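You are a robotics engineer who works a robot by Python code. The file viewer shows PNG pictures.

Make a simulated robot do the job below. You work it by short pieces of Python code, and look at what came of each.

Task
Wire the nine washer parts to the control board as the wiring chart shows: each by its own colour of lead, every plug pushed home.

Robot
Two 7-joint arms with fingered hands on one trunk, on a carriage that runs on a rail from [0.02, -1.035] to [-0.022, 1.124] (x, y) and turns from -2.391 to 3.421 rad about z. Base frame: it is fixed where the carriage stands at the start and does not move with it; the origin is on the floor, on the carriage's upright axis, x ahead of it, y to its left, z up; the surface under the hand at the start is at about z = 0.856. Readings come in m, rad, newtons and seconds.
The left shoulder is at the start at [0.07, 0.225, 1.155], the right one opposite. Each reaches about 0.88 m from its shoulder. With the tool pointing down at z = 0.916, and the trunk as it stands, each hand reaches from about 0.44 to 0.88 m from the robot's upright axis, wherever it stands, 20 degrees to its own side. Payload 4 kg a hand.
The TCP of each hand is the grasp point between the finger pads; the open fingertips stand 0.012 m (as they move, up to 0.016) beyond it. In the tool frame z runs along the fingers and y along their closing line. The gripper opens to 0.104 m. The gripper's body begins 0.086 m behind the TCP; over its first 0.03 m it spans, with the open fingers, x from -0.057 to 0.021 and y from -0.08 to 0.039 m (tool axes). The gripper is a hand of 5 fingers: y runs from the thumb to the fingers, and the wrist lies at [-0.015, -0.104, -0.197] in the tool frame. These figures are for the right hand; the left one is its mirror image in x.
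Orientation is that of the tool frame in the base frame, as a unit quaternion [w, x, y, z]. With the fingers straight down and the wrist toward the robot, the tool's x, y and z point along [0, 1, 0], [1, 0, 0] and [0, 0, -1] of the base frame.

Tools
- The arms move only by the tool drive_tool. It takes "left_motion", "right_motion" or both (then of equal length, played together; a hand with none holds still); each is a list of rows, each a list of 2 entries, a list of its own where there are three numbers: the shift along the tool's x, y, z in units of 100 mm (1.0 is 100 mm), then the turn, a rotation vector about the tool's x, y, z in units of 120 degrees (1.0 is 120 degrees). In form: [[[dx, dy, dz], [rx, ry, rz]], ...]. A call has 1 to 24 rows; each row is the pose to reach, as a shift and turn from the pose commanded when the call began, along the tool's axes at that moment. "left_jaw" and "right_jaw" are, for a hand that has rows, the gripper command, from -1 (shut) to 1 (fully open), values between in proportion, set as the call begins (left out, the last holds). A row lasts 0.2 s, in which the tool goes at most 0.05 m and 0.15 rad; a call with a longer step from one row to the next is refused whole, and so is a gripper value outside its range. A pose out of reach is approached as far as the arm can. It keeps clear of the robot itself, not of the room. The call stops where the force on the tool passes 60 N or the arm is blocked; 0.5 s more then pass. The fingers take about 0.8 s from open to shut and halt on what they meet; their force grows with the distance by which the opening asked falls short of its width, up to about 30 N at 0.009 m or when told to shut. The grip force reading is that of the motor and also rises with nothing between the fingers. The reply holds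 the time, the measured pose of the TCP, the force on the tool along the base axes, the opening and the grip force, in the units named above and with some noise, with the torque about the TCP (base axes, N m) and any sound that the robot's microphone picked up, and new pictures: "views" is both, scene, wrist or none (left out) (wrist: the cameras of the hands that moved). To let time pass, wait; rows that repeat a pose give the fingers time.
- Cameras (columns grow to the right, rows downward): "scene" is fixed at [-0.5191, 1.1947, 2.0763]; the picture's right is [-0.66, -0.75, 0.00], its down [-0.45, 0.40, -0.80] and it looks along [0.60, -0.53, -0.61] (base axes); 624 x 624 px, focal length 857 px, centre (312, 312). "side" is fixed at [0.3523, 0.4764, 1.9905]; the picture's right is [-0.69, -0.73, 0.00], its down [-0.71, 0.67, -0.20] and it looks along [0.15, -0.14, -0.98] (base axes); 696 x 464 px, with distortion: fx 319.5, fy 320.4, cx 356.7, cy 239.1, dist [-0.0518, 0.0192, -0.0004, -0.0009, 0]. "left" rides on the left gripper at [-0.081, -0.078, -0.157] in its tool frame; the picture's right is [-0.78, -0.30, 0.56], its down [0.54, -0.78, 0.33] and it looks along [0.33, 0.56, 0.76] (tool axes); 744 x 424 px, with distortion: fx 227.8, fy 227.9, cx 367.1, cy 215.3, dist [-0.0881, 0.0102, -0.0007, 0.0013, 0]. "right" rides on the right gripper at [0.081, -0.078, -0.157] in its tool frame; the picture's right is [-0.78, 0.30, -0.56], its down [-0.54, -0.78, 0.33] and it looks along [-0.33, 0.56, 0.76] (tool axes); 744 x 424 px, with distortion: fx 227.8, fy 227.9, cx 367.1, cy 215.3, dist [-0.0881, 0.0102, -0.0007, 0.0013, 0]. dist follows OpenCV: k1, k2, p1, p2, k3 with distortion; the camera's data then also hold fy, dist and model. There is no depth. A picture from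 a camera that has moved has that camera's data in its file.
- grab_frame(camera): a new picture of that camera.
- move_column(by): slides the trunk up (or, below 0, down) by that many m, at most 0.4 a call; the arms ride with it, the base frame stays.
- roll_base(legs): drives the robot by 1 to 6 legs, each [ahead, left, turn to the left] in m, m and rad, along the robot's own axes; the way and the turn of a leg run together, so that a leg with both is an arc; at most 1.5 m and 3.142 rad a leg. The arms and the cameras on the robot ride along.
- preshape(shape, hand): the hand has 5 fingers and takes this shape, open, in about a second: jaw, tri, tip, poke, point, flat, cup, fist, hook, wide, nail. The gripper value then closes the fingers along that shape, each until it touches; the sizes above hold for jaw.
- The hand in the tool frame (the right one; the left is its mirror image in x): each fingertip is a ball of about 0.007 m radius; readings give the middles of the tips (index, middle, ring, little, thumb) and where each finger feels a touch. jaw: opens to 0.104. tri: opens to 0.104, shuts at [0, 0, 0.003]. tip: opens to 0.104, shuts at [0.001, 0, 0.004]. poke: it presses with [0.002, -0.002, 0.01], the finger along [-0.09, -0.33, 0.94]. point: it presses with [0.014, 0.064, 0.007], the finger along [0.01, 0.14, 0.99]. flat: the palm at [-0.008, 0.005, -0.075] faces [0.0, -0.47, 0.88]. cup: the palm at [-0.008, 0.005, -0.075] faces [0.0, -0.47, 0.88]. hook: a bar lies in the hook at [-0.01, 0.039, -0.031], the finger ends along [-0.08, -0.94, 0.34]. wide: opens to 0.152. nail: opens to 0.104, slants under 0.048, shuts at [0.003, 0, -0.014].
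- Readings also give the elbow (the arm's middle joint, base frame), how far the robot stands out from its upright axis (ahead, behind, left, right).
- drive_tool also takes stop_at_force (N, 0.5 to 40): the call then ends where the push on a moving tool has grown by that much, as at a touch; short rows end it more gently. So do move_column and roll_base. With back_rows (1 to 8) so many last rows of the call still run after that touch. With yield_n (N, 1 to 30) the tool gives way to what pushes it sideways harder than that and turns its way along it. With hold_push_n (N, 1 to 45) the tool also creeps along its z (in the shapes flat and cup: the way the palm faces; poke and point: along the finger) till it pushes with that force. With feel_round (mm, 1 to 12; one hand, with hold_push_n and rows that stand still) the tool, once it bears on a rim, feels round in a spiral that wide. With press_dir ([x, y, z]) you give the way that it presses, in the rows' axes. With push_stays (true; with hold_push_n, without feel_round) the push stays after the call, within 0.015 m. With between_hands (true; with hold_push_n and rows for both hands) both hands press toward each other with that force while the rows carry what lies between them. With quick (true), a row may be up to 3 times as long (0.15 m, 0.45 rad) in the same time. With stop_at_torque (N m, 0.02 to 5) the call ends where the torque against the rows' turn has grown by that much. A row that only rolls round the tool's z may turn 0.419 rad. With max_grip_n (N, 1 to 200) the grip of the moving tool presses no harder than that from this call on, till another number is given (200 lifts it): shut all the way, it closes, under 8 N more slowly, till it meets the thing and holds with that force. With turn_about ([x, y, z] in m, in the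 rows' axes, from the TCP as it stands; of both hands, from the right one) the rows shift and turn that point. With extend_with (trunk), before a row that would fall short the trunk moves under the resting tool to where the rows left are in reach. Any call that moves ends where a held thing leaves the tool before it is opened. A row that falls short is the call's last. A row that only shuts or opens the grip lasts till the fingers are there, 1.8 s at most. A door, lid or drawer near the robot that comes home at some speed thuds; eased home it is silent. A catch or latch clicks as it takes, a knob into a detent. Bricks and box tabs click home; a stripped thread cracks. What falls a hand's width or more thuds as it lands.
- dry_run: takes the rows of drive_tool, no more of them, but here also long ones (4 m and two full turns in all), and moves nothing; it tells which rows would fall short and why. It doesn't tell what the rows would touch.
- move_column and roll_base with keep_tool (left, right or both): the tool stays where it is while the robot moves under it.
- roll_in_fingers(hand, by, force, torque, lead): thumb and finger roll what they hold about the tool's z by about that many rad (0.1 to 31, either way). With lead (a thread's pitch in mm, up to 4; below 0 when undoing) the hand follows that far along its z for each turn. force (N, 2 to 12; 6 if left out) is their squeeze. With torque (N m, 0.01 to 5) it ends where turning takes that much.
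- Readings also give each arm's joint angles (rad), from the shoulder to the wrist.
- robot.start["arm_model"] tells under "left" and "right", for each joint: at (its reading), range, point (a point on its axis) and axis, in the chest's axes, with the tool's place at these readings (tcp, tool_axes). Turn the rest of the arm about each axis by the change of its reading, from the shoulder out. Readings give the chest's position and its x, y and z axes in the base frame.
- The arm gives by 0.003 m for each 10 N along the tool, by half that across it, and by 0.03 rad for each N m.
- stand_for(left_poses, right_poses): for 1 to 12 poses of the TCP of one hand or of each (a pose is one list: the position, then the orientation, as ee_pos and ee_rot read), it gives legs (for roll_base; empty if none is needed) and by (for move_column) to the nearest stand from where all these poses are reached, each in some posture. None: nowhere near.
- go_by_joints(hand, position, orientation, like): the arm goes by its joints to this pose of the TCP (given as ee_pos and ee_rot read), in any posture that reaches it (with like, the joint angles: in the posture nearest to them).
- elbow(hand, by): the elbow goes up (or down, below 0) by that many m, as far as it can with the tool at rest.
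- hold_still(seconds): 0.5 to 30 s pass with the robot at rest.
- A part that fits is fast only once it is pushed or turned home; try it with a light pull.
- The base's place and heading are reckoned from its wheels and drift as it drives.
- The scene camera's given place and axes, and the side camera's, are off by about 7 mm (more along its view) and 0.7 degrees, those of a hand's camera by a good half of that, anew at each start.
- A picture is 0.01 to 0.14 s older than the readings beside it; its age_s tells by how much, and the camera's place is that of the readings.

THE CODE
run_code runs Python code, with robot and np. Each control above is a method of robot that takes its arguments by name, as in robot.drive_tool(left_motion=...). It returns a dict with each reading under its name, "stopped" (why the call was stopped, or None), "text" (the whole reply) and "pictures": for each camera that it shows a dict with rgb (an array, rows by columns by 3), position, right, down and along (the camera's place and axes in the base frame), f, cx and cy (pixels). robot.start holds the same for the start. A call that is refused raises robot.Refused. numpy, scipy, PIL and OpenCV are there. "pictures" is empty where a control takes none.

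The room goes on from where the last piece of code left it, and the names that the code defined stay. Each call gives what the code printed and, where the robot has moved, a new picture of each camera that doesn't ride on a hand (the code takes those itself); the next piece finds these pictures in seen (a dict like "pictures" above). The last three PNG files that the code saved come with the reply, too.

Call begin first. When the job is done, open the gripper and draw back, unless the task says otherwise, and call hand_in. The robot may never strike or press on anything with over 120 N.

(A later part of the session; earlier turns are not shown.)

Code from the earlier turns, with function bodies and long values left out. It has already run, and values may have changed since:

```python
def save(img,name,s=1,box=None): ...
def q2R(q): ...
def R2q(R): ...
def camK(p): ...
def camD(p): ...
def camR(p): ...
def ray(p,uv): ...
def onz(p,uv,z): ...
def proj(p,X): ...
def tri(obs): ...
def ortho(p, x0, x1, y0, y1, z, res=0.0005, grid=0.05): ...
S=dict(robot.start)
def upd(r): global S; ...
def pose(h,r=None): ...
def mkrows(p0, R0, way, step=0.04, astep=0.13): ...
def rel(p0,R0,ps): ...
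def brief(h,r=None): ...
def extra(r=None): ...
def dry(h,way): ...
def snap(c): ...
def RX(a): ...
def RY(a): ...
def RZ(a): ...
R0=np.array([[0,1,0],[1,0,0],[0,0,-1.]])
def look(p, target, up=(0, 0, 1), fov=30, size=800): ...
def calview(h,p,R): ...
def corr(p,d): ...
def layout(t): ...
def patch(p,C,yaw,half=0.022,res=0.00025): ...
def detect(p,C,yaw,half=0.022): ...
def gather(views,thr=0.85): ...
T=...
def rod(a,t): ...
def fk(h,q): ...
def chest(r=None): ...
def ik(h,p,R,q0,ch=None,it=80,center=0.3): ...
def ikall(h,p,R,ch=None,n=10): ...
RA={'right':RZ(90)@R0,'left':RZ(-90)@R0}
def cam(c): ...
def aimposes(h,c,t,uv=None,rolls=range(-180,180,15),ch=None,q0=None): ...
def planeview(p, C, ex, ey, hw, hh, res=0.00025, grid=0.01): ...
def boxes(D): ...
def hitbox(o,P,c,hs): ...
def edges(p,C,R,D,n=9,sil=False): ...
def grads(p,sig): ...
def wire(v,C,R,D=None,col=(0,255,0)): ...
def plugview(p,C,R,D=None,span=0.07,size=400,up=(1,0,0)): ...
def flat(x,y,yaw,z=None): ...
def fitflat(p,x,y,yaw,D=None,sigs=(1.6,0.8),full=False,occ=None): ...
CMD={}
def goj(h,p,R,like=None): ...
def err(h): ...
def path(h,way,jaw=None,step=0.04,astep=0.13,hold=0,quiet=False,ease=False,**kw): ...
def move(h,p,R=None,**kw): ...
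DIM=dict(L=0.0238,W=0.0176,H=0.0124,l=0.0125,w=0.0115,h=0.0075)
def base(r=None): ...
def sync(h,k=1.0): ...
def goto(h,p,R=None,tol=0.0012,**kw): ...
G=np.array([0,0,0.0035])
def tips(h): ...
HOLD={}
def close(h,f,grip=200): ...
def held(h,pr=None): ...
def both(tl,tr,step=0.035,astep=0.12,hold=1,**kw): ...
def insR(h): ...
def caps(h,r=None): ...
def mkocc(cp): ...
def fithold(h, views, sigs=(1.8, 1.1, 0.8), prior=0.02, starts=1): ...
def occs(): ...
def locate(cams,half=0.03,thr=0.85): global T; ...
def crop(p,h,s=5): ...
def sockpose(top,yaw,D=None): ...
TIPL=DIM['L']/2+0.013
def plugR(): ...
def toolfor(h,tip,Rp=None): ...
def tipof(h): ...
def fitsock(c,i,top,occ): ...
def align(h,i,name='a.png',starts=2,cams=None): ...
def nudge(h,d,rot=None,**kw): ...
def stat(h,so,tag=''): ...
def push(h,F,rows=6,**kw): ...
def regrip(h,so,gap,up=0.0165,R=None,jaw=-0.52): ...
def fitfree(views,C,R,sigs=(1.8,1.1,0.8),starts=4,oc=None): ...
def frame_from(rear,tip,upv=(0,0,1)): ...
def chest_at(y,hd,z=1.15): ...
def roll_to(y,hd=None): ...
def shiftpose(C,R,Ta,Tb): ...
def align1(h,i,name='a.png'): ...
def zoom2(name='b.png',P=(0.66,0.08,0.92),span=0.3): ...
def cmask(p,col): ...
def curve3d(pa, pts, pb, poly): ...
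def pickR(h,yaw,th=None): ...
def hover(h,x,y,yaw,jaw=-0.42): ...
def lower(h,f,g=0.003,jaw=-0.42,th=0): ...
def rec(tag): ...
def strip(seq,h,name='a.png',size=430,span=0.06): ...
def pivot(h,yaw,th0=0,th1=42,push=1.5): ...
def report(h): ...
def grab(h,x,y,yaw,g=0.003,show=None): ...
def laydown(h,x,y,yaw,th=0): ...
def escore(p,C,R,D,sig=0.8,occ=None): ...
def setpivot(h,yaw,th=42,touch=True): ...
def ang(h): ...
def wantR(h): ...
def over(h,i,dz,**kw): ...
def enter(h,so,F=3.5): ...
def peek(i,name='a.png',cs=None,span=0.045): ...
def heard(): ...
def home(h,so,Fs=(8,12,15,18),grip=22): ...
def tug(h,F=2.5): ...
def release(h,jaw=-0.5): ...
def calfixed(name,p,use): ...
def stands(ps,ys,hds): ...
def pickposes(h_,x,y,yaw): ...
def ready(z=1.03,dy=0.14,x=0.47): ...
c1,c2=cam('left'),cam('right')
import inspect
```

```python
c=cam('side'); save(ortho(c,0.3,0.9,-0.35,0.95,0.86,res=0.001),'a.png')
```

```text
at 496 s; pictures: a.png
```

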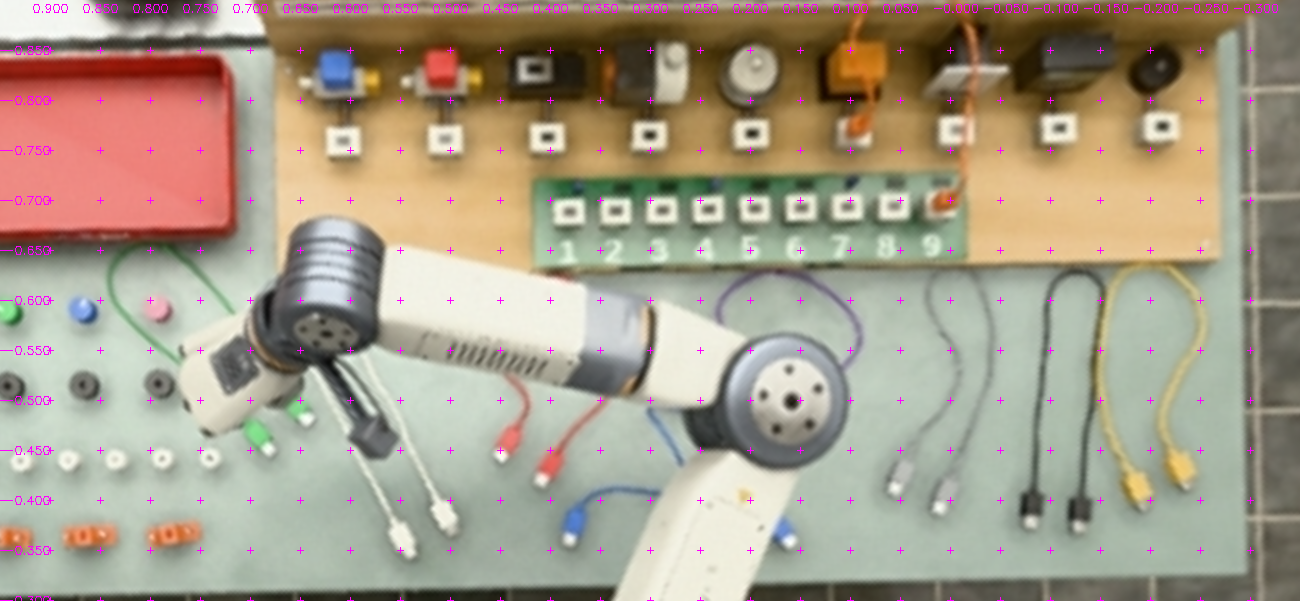

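```python
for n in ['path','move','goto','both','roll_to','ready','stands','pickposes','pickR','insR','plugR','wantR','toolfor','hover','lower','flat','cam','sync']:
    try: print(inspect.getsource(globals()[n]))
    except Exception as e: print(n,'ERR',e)
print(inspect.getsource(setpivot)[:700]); print(G,RA,R0,TIPL,DIM,T)
c=cam('right'); c2=cam('left'); save(np.hstack([ortho(c,0.36,0.72,0.5,0.9,0.855,res=0.0006),ortho(c2,0.36,0.72,0.5,0.9,0.855,res=0.0006)]),'a.png')
```

```text
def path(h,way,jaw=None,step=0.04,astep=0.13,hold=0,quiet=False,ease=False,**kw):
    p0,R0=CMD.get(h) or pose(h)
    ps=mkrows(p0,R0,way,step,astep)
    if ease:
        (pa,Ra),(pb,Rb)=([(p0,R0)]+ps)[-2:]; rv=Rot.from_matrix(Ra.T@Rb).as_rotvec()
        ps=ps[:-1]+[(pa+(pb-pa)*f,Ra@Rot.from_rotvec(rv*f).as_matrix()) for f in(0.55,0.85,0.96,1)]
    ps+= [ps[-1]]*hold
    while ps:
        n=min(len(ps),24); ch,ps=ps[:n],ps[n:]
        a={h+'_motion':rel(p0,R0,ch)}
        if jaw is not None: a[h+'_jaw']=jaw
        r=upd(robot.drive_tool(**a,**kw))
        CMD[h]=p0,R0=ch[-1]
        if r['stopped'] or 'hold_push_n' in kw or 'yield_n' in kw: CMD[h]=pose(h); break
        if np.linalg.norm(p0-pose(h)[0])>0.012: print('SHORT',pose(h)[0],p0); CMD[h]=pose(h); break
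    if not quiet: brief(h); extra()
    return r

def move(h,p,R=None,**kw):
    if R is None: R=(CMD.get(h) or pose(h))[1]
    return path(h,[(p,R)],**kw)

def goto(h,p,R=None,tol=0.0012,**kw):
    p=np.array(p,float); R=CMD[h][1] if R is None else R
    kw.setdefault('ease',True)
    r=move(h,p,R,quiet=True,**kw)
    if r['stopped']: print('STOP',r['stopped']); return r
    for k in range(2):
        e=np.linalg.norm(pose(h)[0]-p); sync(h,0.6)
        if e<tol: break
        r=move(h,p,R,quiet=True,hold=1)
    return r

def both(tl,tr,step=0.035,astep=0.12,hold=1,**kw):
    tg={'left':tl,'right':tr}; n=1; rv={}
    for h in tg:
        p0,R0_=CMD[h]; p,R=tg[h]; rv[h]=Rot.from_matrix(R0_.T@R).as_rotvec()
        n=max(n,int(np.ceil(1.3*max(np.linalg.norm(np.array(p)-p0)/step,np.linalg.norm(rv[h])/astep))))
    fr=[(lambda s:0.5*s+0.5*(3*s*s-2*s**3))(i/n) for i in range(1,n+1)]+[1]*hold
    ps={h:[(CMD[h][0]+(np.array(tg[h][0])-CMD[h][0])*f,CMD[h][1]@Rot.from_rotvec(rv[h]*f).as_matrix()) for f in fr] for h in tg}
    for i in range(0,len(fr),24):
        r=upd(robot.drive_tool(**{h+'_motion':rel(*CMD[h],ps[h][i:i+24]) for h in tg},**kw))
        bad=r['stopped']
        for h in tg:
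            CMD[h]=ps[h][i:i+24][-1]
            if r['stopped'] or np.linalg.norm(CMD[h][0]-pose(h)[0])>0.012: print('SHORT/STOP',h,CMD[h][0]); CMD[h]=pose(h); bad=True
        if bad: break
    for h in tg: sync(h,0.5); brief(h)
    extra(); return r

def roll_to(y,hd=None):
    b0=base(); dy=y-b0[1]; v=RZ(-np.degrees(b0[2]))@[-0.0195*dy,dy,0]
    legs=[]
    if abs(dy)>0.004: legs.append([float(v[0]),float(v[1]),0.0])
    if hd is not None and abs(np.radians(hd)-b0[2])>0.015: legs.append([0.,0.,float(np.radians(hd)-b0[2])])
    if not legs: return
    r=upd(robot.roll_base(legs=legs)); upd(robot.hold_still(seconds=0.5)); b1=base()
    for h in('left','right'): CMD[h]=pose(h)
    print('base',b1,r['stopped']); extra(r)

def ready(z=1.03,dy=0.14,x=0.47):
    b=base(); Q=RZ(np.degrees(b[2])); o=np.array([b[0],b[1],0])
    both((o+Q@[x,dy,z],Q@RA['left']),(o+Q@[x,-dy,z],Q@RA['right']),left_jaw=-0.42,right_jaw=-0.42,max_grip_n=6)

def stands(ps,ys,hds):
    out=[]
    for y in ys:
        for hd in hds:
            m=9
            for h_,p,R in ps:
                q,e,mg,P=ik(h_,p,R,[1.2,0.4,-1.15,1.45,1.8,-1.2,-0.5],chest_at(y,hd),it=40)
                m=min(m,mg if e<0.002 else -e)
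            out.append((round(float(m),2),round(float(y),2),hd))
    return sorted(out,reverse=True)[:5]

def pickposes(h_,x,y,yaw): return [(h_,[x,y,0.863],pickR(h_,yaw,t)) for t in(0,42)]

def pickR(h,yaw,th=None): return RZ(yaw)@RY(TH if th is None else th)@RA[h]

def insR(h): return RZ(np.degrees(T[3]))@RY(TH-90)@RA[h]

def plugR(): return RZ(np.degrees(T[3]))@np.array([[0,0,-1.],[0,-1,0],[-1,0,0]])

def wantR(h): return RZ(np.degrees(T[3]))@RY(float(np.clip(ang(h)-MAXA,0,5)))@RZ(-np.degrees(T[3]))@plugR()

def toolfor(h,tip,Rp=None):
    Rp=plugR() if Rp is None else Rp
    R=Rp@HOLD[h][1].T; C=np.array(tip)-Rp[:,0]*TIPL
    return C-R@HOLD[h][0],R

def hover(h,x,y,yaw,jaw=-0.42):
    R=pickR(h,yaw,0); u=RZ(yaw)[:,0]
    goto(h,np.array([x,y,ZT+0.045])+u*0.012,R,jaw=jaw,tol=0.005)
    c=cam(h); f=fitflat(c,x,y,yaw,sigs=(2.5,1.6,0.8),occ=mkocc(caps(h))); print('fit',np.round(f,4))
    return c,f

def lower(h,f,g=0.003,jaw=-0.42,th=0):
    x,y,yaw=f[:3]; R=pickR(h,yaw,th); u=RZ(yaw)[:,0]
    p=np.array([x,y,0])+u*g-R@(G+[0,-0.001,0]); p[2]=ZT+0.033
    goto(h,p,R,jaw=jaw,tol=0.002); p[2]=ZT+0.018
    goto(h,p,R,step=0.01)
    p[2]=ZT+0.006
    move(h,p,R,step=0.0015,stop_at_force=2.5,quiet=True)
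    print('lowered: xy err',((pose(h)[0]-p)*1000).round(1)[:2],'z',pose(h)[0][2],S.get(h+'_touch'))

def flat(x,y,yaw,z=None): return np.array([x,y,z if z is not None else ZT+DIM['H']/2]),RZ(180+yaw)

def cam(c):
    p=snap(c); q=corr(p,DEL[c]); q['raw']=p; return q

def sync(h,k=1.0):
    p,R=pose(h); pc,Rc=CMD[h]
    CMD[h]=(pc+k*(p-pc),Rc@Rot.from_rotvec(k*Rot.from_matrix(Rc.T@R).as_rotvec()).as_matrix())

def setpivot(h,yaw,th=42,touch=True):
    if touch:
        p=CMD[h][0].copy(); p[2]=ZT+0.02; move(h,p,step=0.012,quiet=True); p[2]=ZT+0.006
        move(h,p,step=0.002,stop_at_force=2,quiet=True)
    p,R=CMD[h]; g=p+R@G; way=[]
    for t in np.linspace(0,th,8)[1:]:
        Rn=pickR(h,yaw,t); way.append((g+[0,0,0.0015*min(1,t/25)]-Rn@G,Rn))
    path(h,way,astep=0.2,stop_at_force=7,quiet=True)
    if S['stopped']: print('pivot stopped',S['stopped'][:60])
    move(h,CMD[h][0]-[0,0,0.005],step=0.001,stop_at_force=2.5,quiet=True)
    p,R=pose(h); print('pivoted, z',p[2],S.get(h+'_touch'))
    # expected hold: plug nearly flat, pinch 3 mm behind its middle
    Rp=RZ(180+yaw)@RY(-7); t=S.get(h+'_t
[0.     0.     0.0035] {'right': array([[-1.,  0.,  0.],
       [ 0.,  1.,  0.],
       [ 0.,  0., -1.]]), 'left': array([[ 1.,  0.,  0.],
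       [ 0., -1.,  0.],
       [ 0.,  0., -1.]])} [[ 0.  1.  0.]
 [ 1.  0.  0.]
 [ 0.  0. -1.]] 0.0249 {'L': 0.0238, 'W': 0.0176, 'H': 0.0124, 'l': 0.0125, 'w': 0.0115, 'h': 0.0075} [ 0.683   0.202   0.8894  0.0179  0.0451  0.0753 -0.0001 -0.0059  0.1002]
at 496 s; pictures: a.png
```

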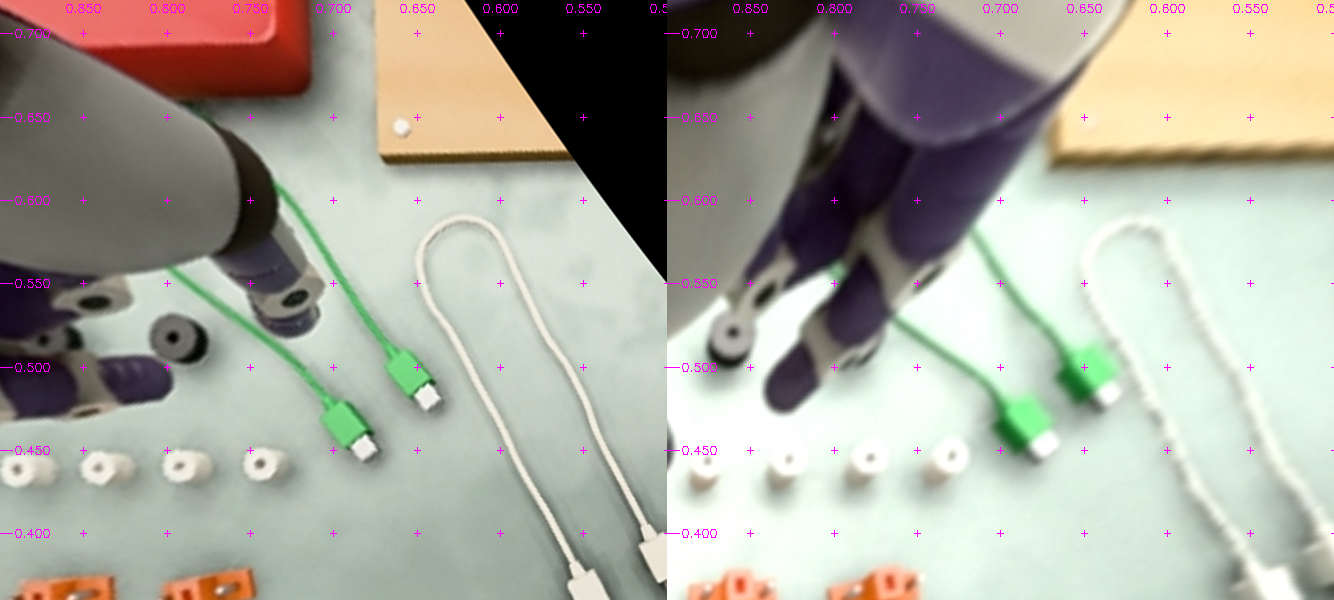

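```python
fL=fitflat(c,0.466,0.693,35,sigs=(2.5,1.6,0.8)); fR=fitflat(c,0.498,0.654,33,sigs=(2.5,1.6,0.8)); print(fL,fR)
P=np.array([0.46,0.73,0.86])
va=look(c,P,(0,0,1),35,700); vb=look(c2,P,(0,0,1),28,700)
save(np.hstack([va['rgb'],vb['rgb']]),'a.png')
p,R=pose('left')
for a,b,r in caps('left'): print((R.T@(a-p)).round(3),(R.T@(b-p)).round(3),r)
```

```text
(np.float64(0.4661660212993012), np.float64(0.6925232310291094), np.float64(37.415445414983594), np.float64(2.5977769033634126)) (np.float64(0.4964456875704055), np.float64(0.6546278397462681), np.float64(37.65481542777101), np.float64(2.7077711632186787))
[ 0.    -0.023  0.003] [ 0.    -0.038 -0.015] 0.009
[ 0.    -0.038 -0.015] [-0.    -0.037 -0.049] 0.0105
[-0.    -0.037 -0.049] [-0.004 -0.034 -0.09 ] 0.016
[0.    0.021 0.004] [ 0.     0.028 -0.007] 0.0072
[ 0.     0.028 -0.007] [-0.003  0.035 -0.032] 0.008
[-0.003  0.035 -0.032] [-0.012  0.027 -0.083] 0.01
[ 0.012  0.033 -0.03 ] [ 0.01   0.004 -0.03 ] 0.008
[ 0.012  0.033 -0.03 ] [ 0.011  0.035 -0.088] 0.01
at 496 s; pictures: a.png
```

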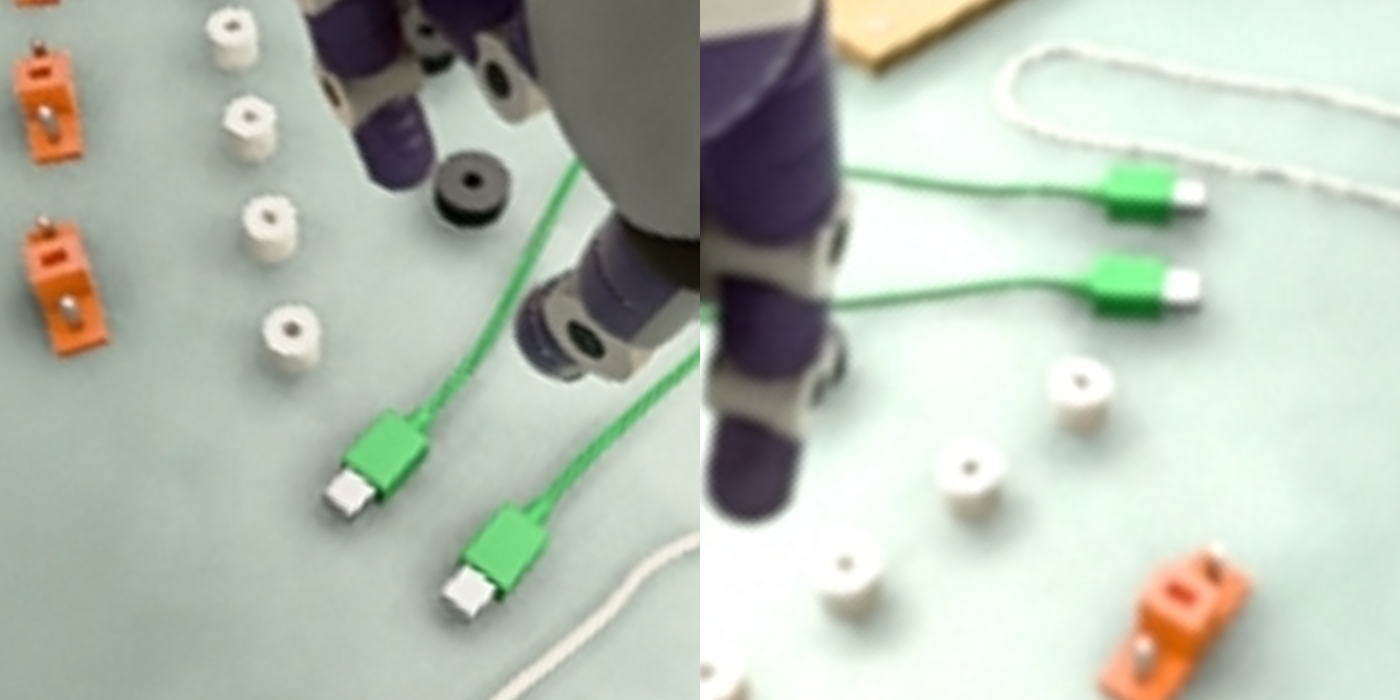

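```python
sp,e=tri([(va,(292,329)),(vb,(379,381))]); print(sp,e)
print(np.linalg.norm(onz(va,(263,331),sp[2])-onz(va,(321,331),sp[2])))
u=RZ(fL[2]); print(u.T@(sp-[fL[0],fL[1],0.85]))
kn=onz(va,(472,181),0.862); print(kn,u.T@(kn-[fL[0],fL[1],0.85]))
s=snap('scene'); save(look(s,(0.55,0.75,0.86),(0,0,1),22,900)['rgb'],'a.png')
```

```text
[0.4409 0.7372 0.8664] [2.4544989722742003, 2.657422916891143]
0.01937896275136055
[0.0071 0.0509 0.0164]
[0.5158 0.7911 0.862 ] [0.0993 0.0481 0.012 ]
at 496 s; pictures: a.png
```

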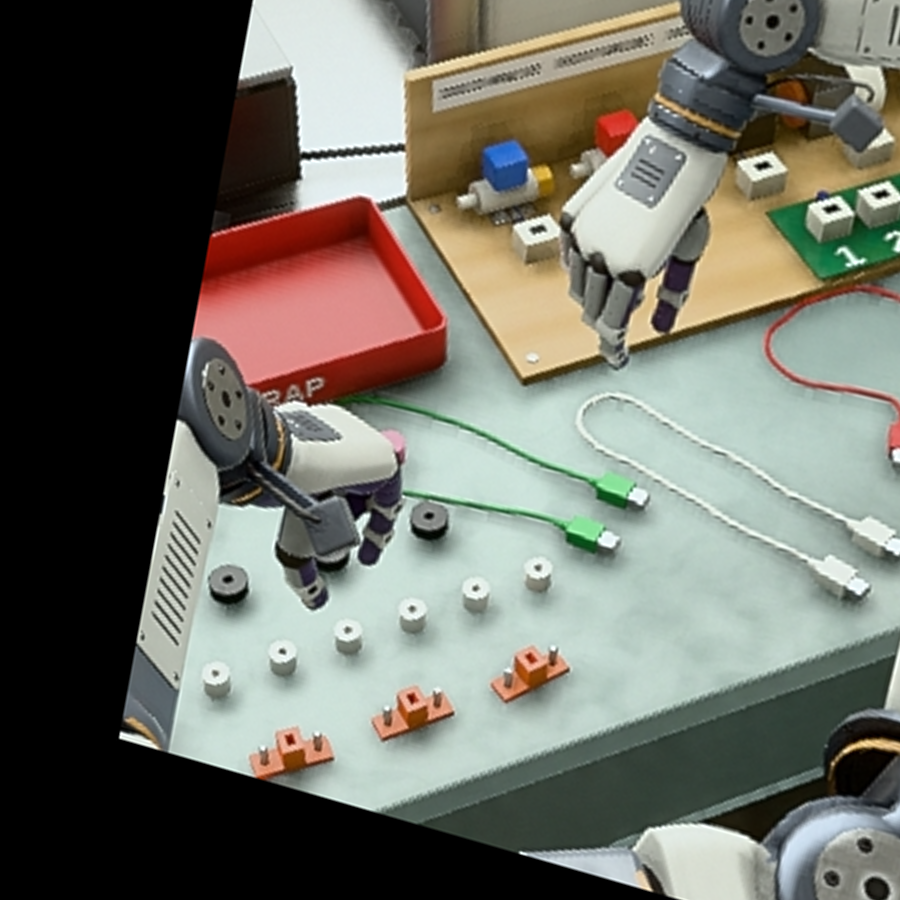

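```python
sh=[]
f=grab('right',fR[0],fR[1],fR[2],show=sh)
if f is not None:
    setpivot('right',f[2],touch=False)
    cr=cam('right'); cl=cam('left')
    fithold('right',[(cr,pose('right'),occs()),(cl,pose('right'),occs())],starts=3); report('right')
    sh+= [plugview(cr,*held('right'),size=450),plugview(cl,*held('right'),size=450,up=(0,0,1))]
save(np.hstack(sh),'a.png')
```

```text
fit [ 0.4953  0.6541 39.1143  2.1757]
lowered: xy err [ 0.2 -1.1] z 0.8618 [[0.0011, 0.0096, 0.0033], None, None, None, [0.0, -0.0083, 0.0016]]
closed 0.0176 6.2 [[0.0006, 0.0102, 0.0032], None, None, None, [0.0003, -0.0081, 0.002]]
pivoted, z 0.8615 [[0.0005, 0.0099, 0.0027], None, None, None, [0.0001, -0.0101, 0.0044]]
right moved mm [-1.   0.9 -0.2] deg [ -2.  -10.7   5.7] score 3.52
right angle to tool z 65.5 contacts in plug frame [[-3.1, -10.5, 1.6], [-2.3, 7.4, 2.9]] ff 4.2
at 509 s; pictures: scene, side, a.png
```

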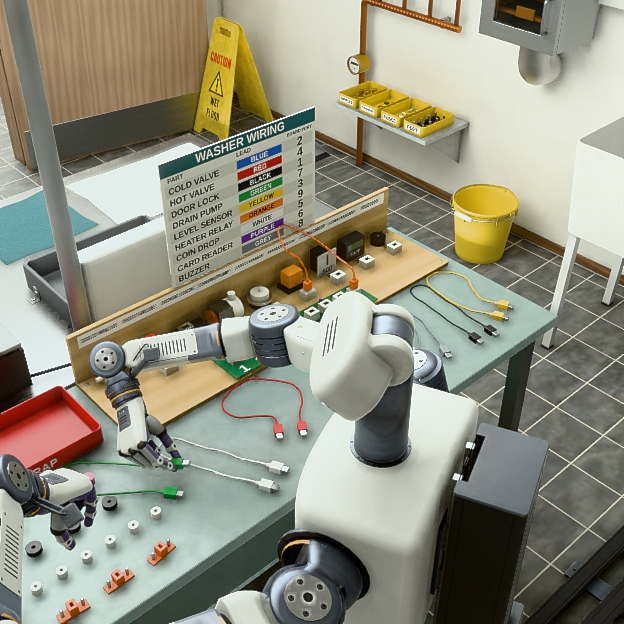

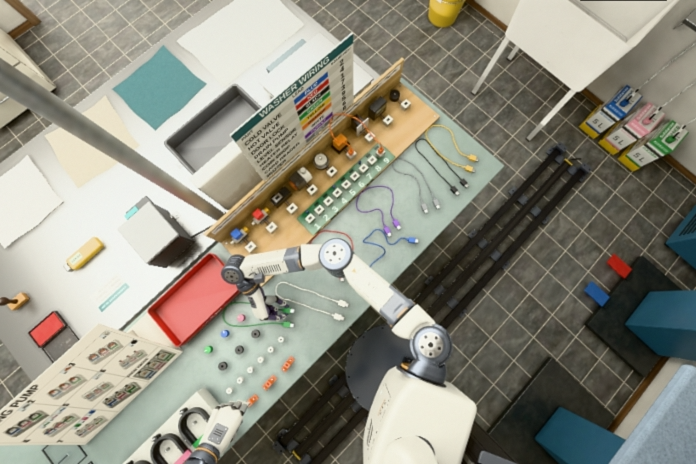

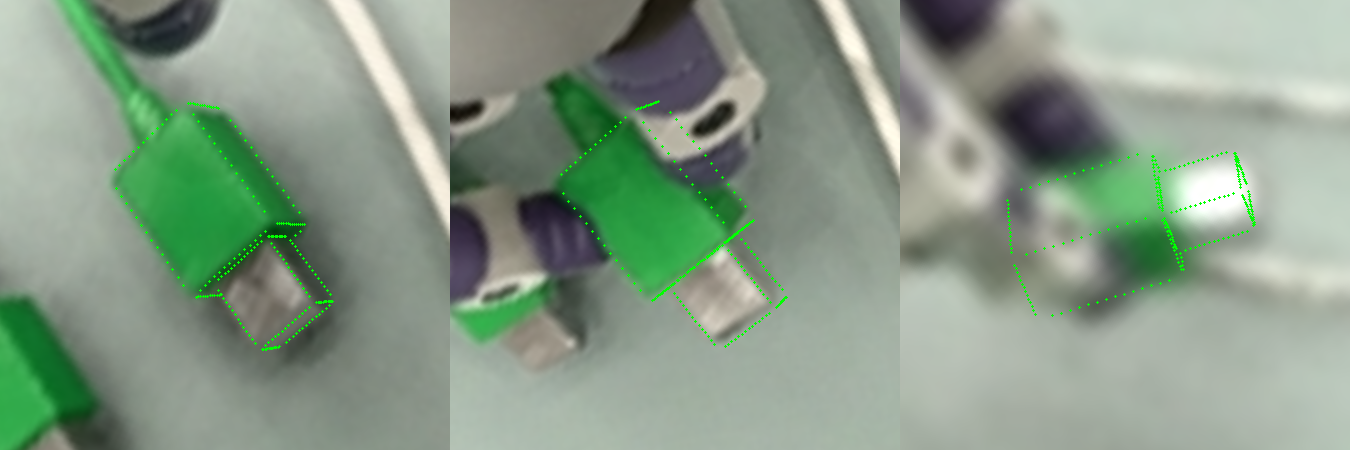

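```python
def ok(h):
    t=S.get(h+'_touch'); good=bool(t and t[0] and t[4]); print(h,'held' if good else 'NOT HELD?',S[h+'_gripper_width'],S[h+'_finger_force'],t); return good
h='right'
move(h,CMD[h][0],jaw=-1,hold=1,max_grip_n=10,quiet=True); ok(h)
u=RZ(38)
p=CMD[h][0]+u@[0.012,-0.02,0.04]
move(h,p,pickR(h,35,25),step=0.012,quiet=True); ok(h)
move(h,p+u@[0.02,-0.07,0.02],pickR(h,25,10),step=0.015,quiet=True); ok(h); sync(h)
cl,f=hover('left',fL[0],fL[1],fL[2],jaw=-0.52)
cr=cam('right')
s=snap('scene'); 
save(np.hstack([look(s,(0.55,0.72,0.88),(0,0,1),18,700)['rgb'],plugview(cl,*flat(*f[:3]),size=700,span=0.14)]),'a.png')
```

```text
right held 0.0098 9.2 [[0.0007, 0.0102, 0.0036], None, None, None, [0.0004, -0.0073, 0.0031]]
right held 0.009 10.0 [[0.0006, 0.0092, 0.0039], None, None, None, [0.0007, -0.0078, 0.0026]]
right held 0.009 9.6 [[0.0021, 0.0098, 0.0037], None, None, None, [0.0008, -0.0076, 0.0035]]
fit [ 0.4642  0.6915 39.0225  2.3271]
at 515 s; pictures: scene, side, a.png
```

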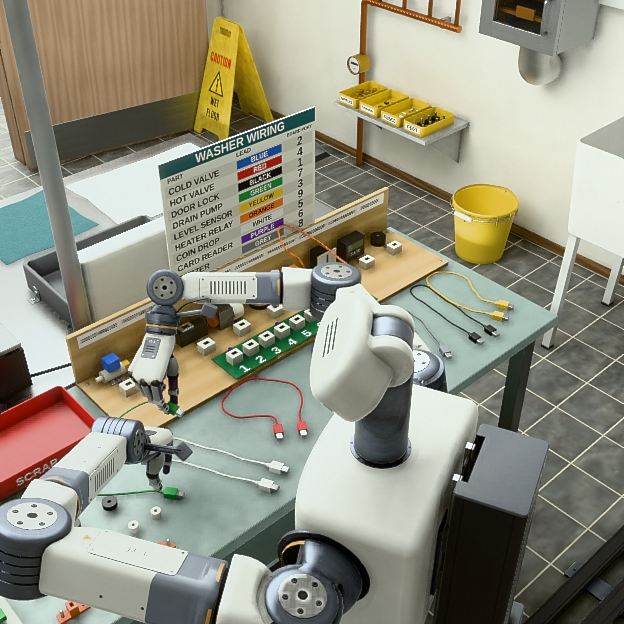

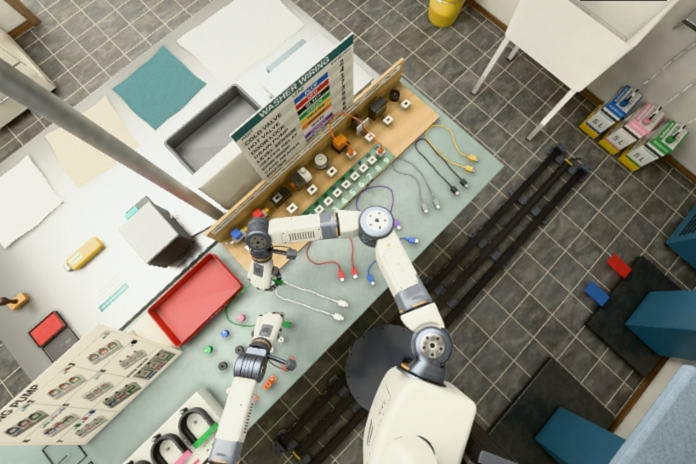

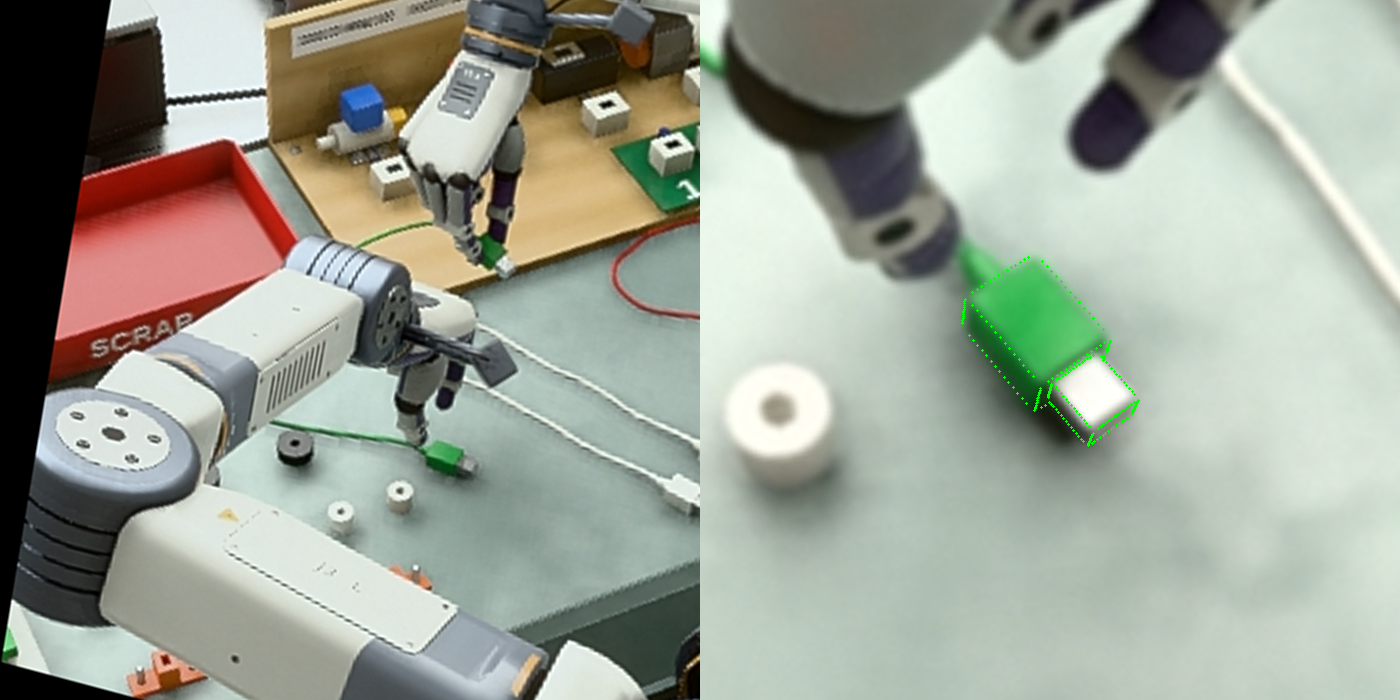

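```python
h='left'
f2=(f[0]+0.0006,f[1]-0.0008,f[2])
lower(h,f2,0.003,jaw=-0.52)
move(h,CMD[h][0],jaw=-1,hold=3,max_grip_n=6,quiet=True)
p,R=pose(h); C,Rp=flat(*f[:3]); HOLD[h]=(R.T@(C-p),R.T@Rp); 
if ok(h):
    setpivot(h,f[2],touch=False)
    cr=cam('right'); cl=cam('left')
    fithold(h,[(cr,pose(h),occs()),(cl,pose(h),occs())],starts=3); report(h)
    save(np.hstack([plugview(cl,*held(h),size=450),plugview(cr,*held(h),size=450,up=(0,0,1)),look(cr,(0.56,0.74,0.87),(0,0,1),70,450)['rgb']]),'a.png')
ok('right')
```

```text
lowered: xy err [ 0.7 -0.3] z 0.8618 None
left held 0.0172 6.1 [[-0.0003, 0.0099, 0.0029], None, None, None, [0.0005, -0.0079, 0.0036]]
pivoted, z 0.8618 [[-0.0001, 0.0101, 0.0033], None, None, None, [-0.0007, -0.0083, 0.0029]]
left moved mm [-0.8 -0.5  0.8] deg [ 3.4 -3.8  0.1] score 3.29
left angle to tool z 58.8 contacts in plug frame [[-4.1, 9.2, 0.2], [-3.8, -8.7, 1.6]] ff 5.5
right held 0.0093 10.3 [[0.0017, 0.0101, 0.0044], None, None, None, [0.0018, -0.0083, 0.0031]]
at 527 s; pictures: scene, side, a.png
```

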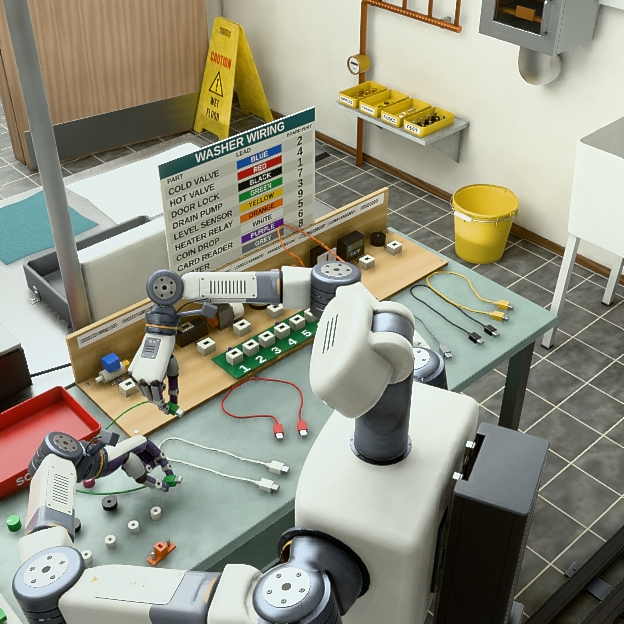

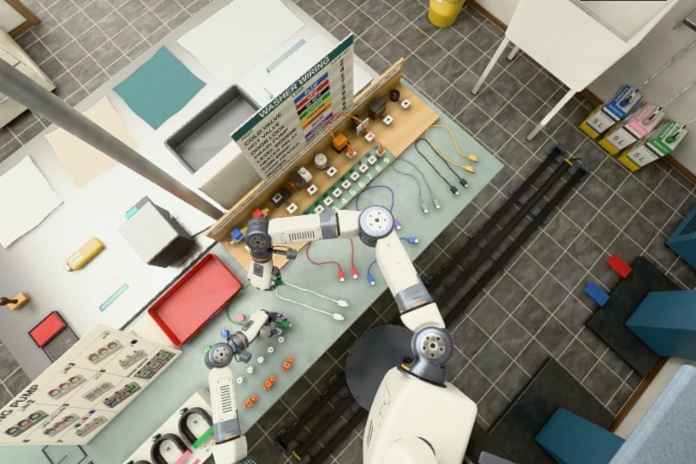

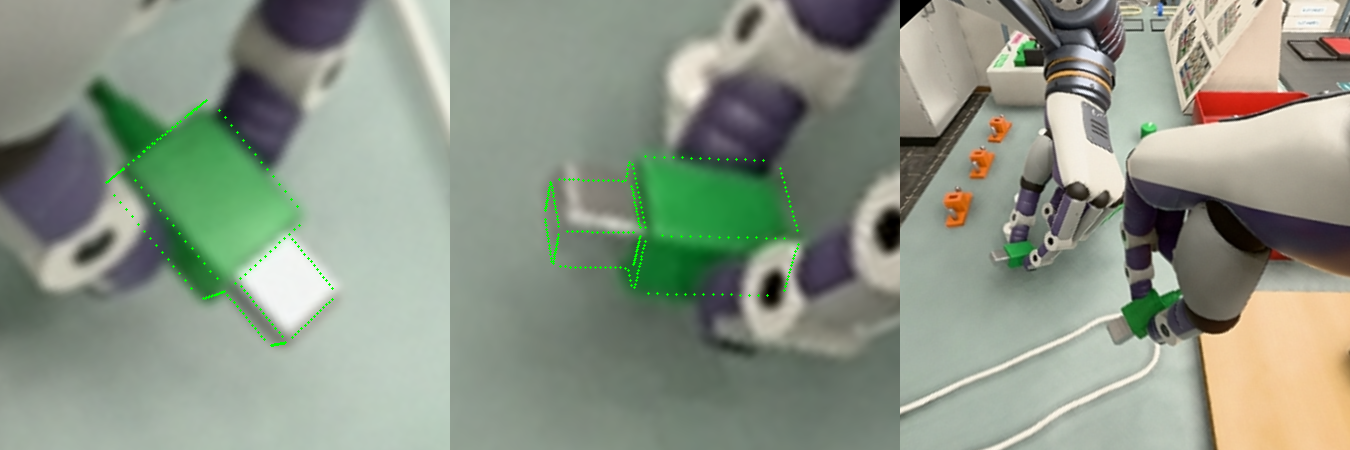

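```python
h='left'
move(h,CMD[h][0],jaw=-1,hold=1,max_grip_n=10,quiet=True)
move(h,CMD[h][0]+u@[0.025,0,0.06],pickR(h,38,10),step=0.012,quiet=True); ok(h)
print(CMD['left'][0],CMD['right'][0])
both(([0.52,0.735,1.02],pickR('left',35,-5)),([0.61,0.63,1.02],pickR('right',30,-5)),step=0.015,astep=0.08); ok('left'); ok('right')
zoom2('b.png',(0.58,0.75,0.92),0.4)
```

```text
left held 0.0164 9.9 [[-0.0011, 0.0101, 0.0035], None, None, None, [-0.0003, -0.0082, 0.0027]]
[0.4907 0.7085 0.9477] [0.5805 0.6078 0.9452]
left t 531.5 pos [0.5178, 0.7356, 1.0189] F [0.5, -1.0, 0.1] M [-0.03, 0.01, -0.02] w 0.0166 ff 10.6 stop None
right t 531.5 pos [0.6093, 0.6314, 1.0205] F [-0.2, -0.2, 0.0] M [-0.03, 0.01, 0.02] w 0.009 ff 9.9 stop None
   > left_touch: [[-0.0013, 0.0103, 0.0027], -, -, -, [-0.0009, -0.0075, 0.0033]]
   > right_touch: [[0.001, 0.0088, 0.0029], -, -, -, [0.0016, -0.0088, 0.0038]]
left held 0.0166 10.6 [[-0.0013, 0.0103, 0.0027], None, None, None, [-0.0009, -0.0075, 0.0033]]
right held 0.009 9.9 [[0.001, 0.0088, 0.0029], None, None, None, [0.0016, -0.0088, 0.0038]]
at 532 s; pictures: scene, side, b.png
```

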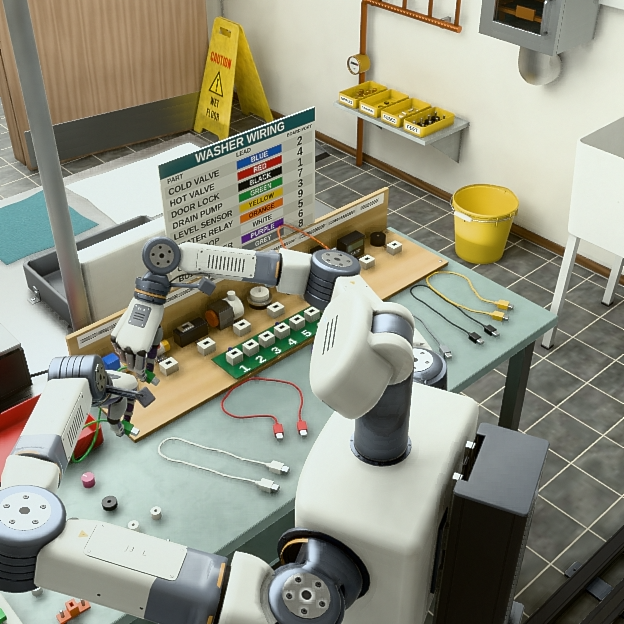

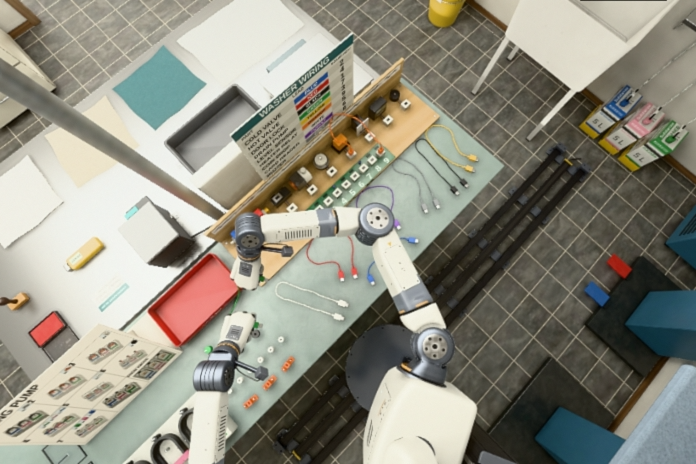

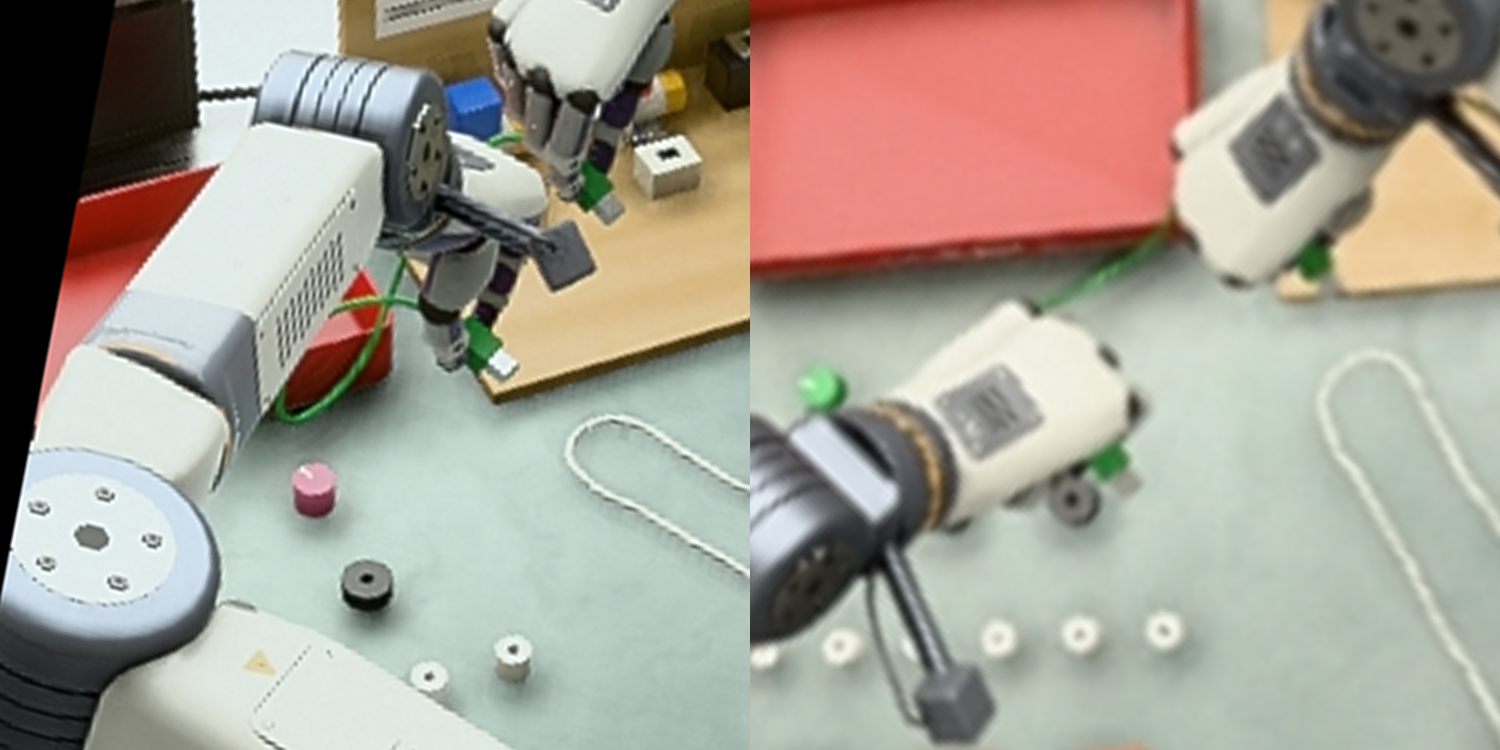

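```python
b=base(); Q=RZ(np.degrees(b[2])); o=np.array([b[0],b[1],0])
both(([0.53,0.745,1.09],pickR('left',30,-20)),([0.61,0.625,1.09],pickR('right',28,-20)),step=0.02,astep=0.08)
both((o+Q@[0.57,0.07,1.11],Q@RY(-50)@RA['left']),(o+Q@[0.57,-0.10,1.11],Q@RY(-50)@RA['right']),step=0.02,astep=0.08); 
if ok('left') and ok('right'):
    roll_to(base()[1],0); roll_to(0.21,0); ok('left'); ok('right')
zoom2('b.png',(0.62,0.2,1.05),0.5)
```

```text
left t 533.2 pos [0.5303, 0.7454, 1.0881] F [0.2, 0.0, -0.5] M [0.01, -0.03, 0.01] w 0.0161 ff 10.1 stop None
right t 533.2 pos [0.6083, 0.6253, 1.089] F [0.0, -0.5, 0.2] M [-0.01, 0.01, 0.0] w 0.009 ff 9.9 stop None
   > left_touch: [[-0.0009, 0.0103, 0.0032], -, -, -, [0.0001, -0.0081, 0.0021]]
   > right_touch: [[0.0003, 0.0099, 0.0046], -, -, -, [0.0015, -0.0088, 0.0028]]
left t 535.9 pos [0.4727, 0.8828, 1.1084] F [1.0, 0.1, 0.7] M [0.0, 0.0, -0.02] w 0.0162 ff 10.2 stop None
right t 535.9 pos [0.5465, 0.7303, 1.1086] F [-0.6, -0.8, 0.3] M [0.02, -0.01, 0.02] w 0.009 ff 10.1 stop None
   > left_touch: [[-0.001, 0.0101, 0.0035], -, -, -, [-0.0004, -0.008, 0.0028]]
   > right_touch: [[0.0011, 0.0088, 0.0042], -, -, -, [0.0015, -0.0088, 0.003]]
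left held 0.0162 10.2 [[-0.001, 0.0101, 0.0035], None, None, None, [-0.0004, -0.008, 0.0028]]
right held 0.009 10.1 [[0.0011, 0.0088, 0.0042], None, None, None, [0.0015, -0.0088, 0.003]]
base [-0.0072  0.5839  0.005 ] None
   > left_touch: [[-0.0012, 0.0093, 0.0029], -, -, -, [-0.0011, -0.0075, 0.0032]]
   > right_touch: [[0.0008, 0.0101, 0.0031], -, -, -, [0.001, -0.0083, 0.003]]
base [-0.0009  0.2051  0.002 ] None
   > left_touch: [[-0.0016, 0.0102, 0.0031], -, -, -, [-0.0004, -0.0075, 0.0034]]
   > right_touch: [[0.0013, 0.0099, 0.0042], -, -, -, [0.0009, -0.0079, 0.0022]]
left held 0.0162 10.4 [[-0.0011, 0.0102, 0.0028], None, None, None, [-0.0008, -0.008, 0.0021]]
right held 0.0077 9.1 [[0.001, 0.0101, 0.0037], None, None, None, [0.0005, -0.008, 0.0026]]
at 542 s; pictures: scene, side, b.png
```

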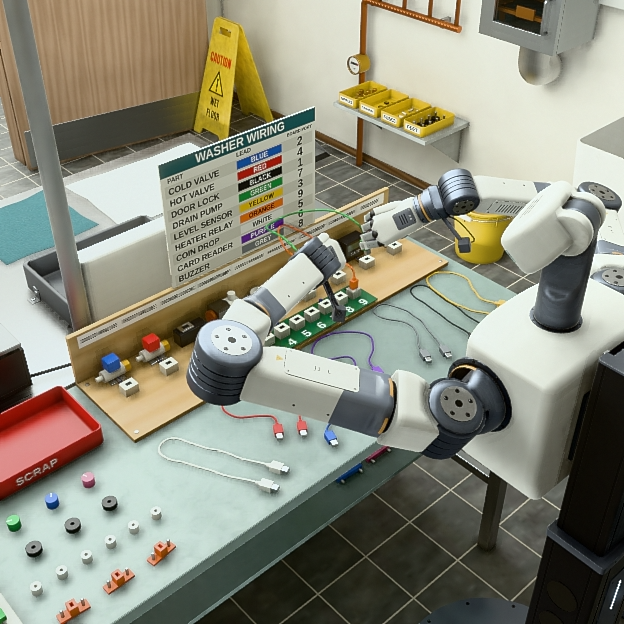

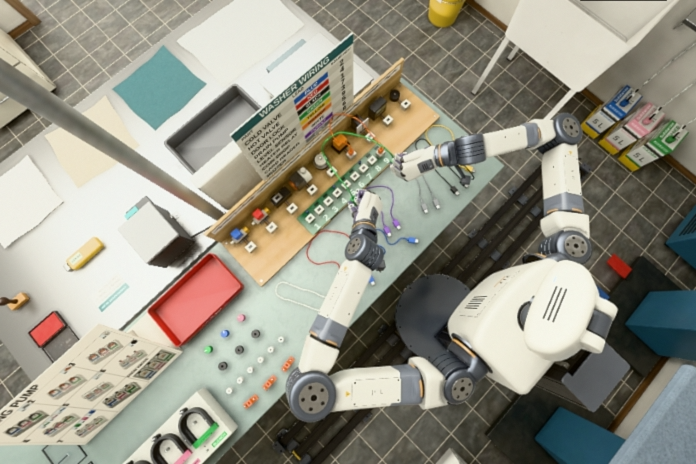

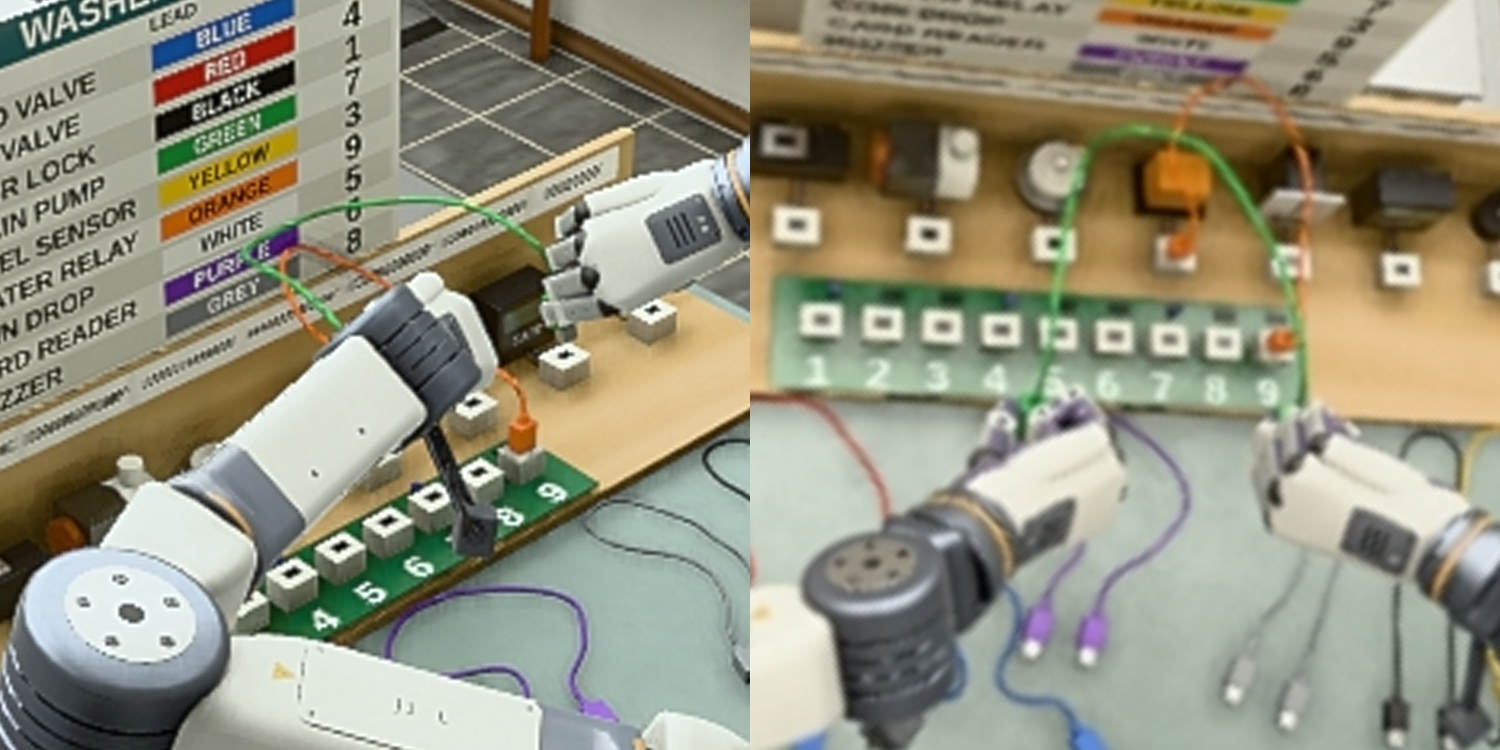

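```python
def survey(pl,pr,name='a.png'):
    both((pl,insR('left')),(pr,insR('right')),step=0.025,astep=0.08)
    cl,cr=cam('left'),cam('right'); locate([cl,cr]); oc=occs(); ims=[]
    for h in('left','right'):
        if not ok(h): continue
        fithold(h,[(cl,pose(h),oc),(cr,pose(h),oc)],starts=4); report(h)
        ims.append(np.hstack([plugview(c_,*held(h),size=400,up=(0,0,1)) for c_ in(cl,cr)]))
    if ims: save(np.vstack(ims),name)
survey([0.67,0.295,1.0],[0.65,0.15,1.0])
```

```text
left t 544.0 pos [0.6698, 0.2963, 1.0013] F [-0.7, 0.3, 0.3] M [-0.01, 0.0, 0.01] w 0.0162 ff 10.3 stop None
right t 544.0 pos [0.6492, 0.1483, 0.9994] F [0.2, -0.5, -0.2] M [-0.05, -0.02, 0.02] w 0.0077 ff 10.2 stop None
   > left_touch: [[-0.0004, 0.0109, 0.0028], -, -, -, [-0.0007, -0.0082, 0.0033]]
   > right_touch: [[0.0014, 0.0095, 0.004], -, -, -, [0.0009, -0.0086, 0.0033]]
board [0.6836 0.2026 0.8894 0.0207] [(0, [0, 1, 2, 3, 4, 5, 6, 7, 11, 12, 13], [-0.5, 0.4]), (1, [0, 1, 2, 3, 4, 5, 6, 7, 12, 13], [-0.5, -0.6])]
left held 0.0162 10.3 [[-0.0004, 0.0109, 0.0028], None, None, None, [-0.0007, -0.0082, 0.0033]]
left moved mm [ 2.   0.5 -1. ] deg [-2.9 -8.9 -0.1] score 3.9
left angle to tool z 67.7 contacts in plug frame [[-5.1, 9.9, 2.8], [-4.5, -9.2, 2.6]] ff 10.3
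right held 0.0077 10.2 [[0.0014, 0.0095, 0.004], None, None, None, [0.0009, -0.0086, 0.0033]]
right moved mm [ 2.7 -0.7 -1.6] deg [-1.8 -2.1 -7.7] score 3.27
right angle to tool z 67.9 contacts in plug frame [[-3.8, -10.4, 3.5], [-4.9, 7.7, 4.8]] ff 10.2
at 544 s; pictures: scene, side, a.png
```

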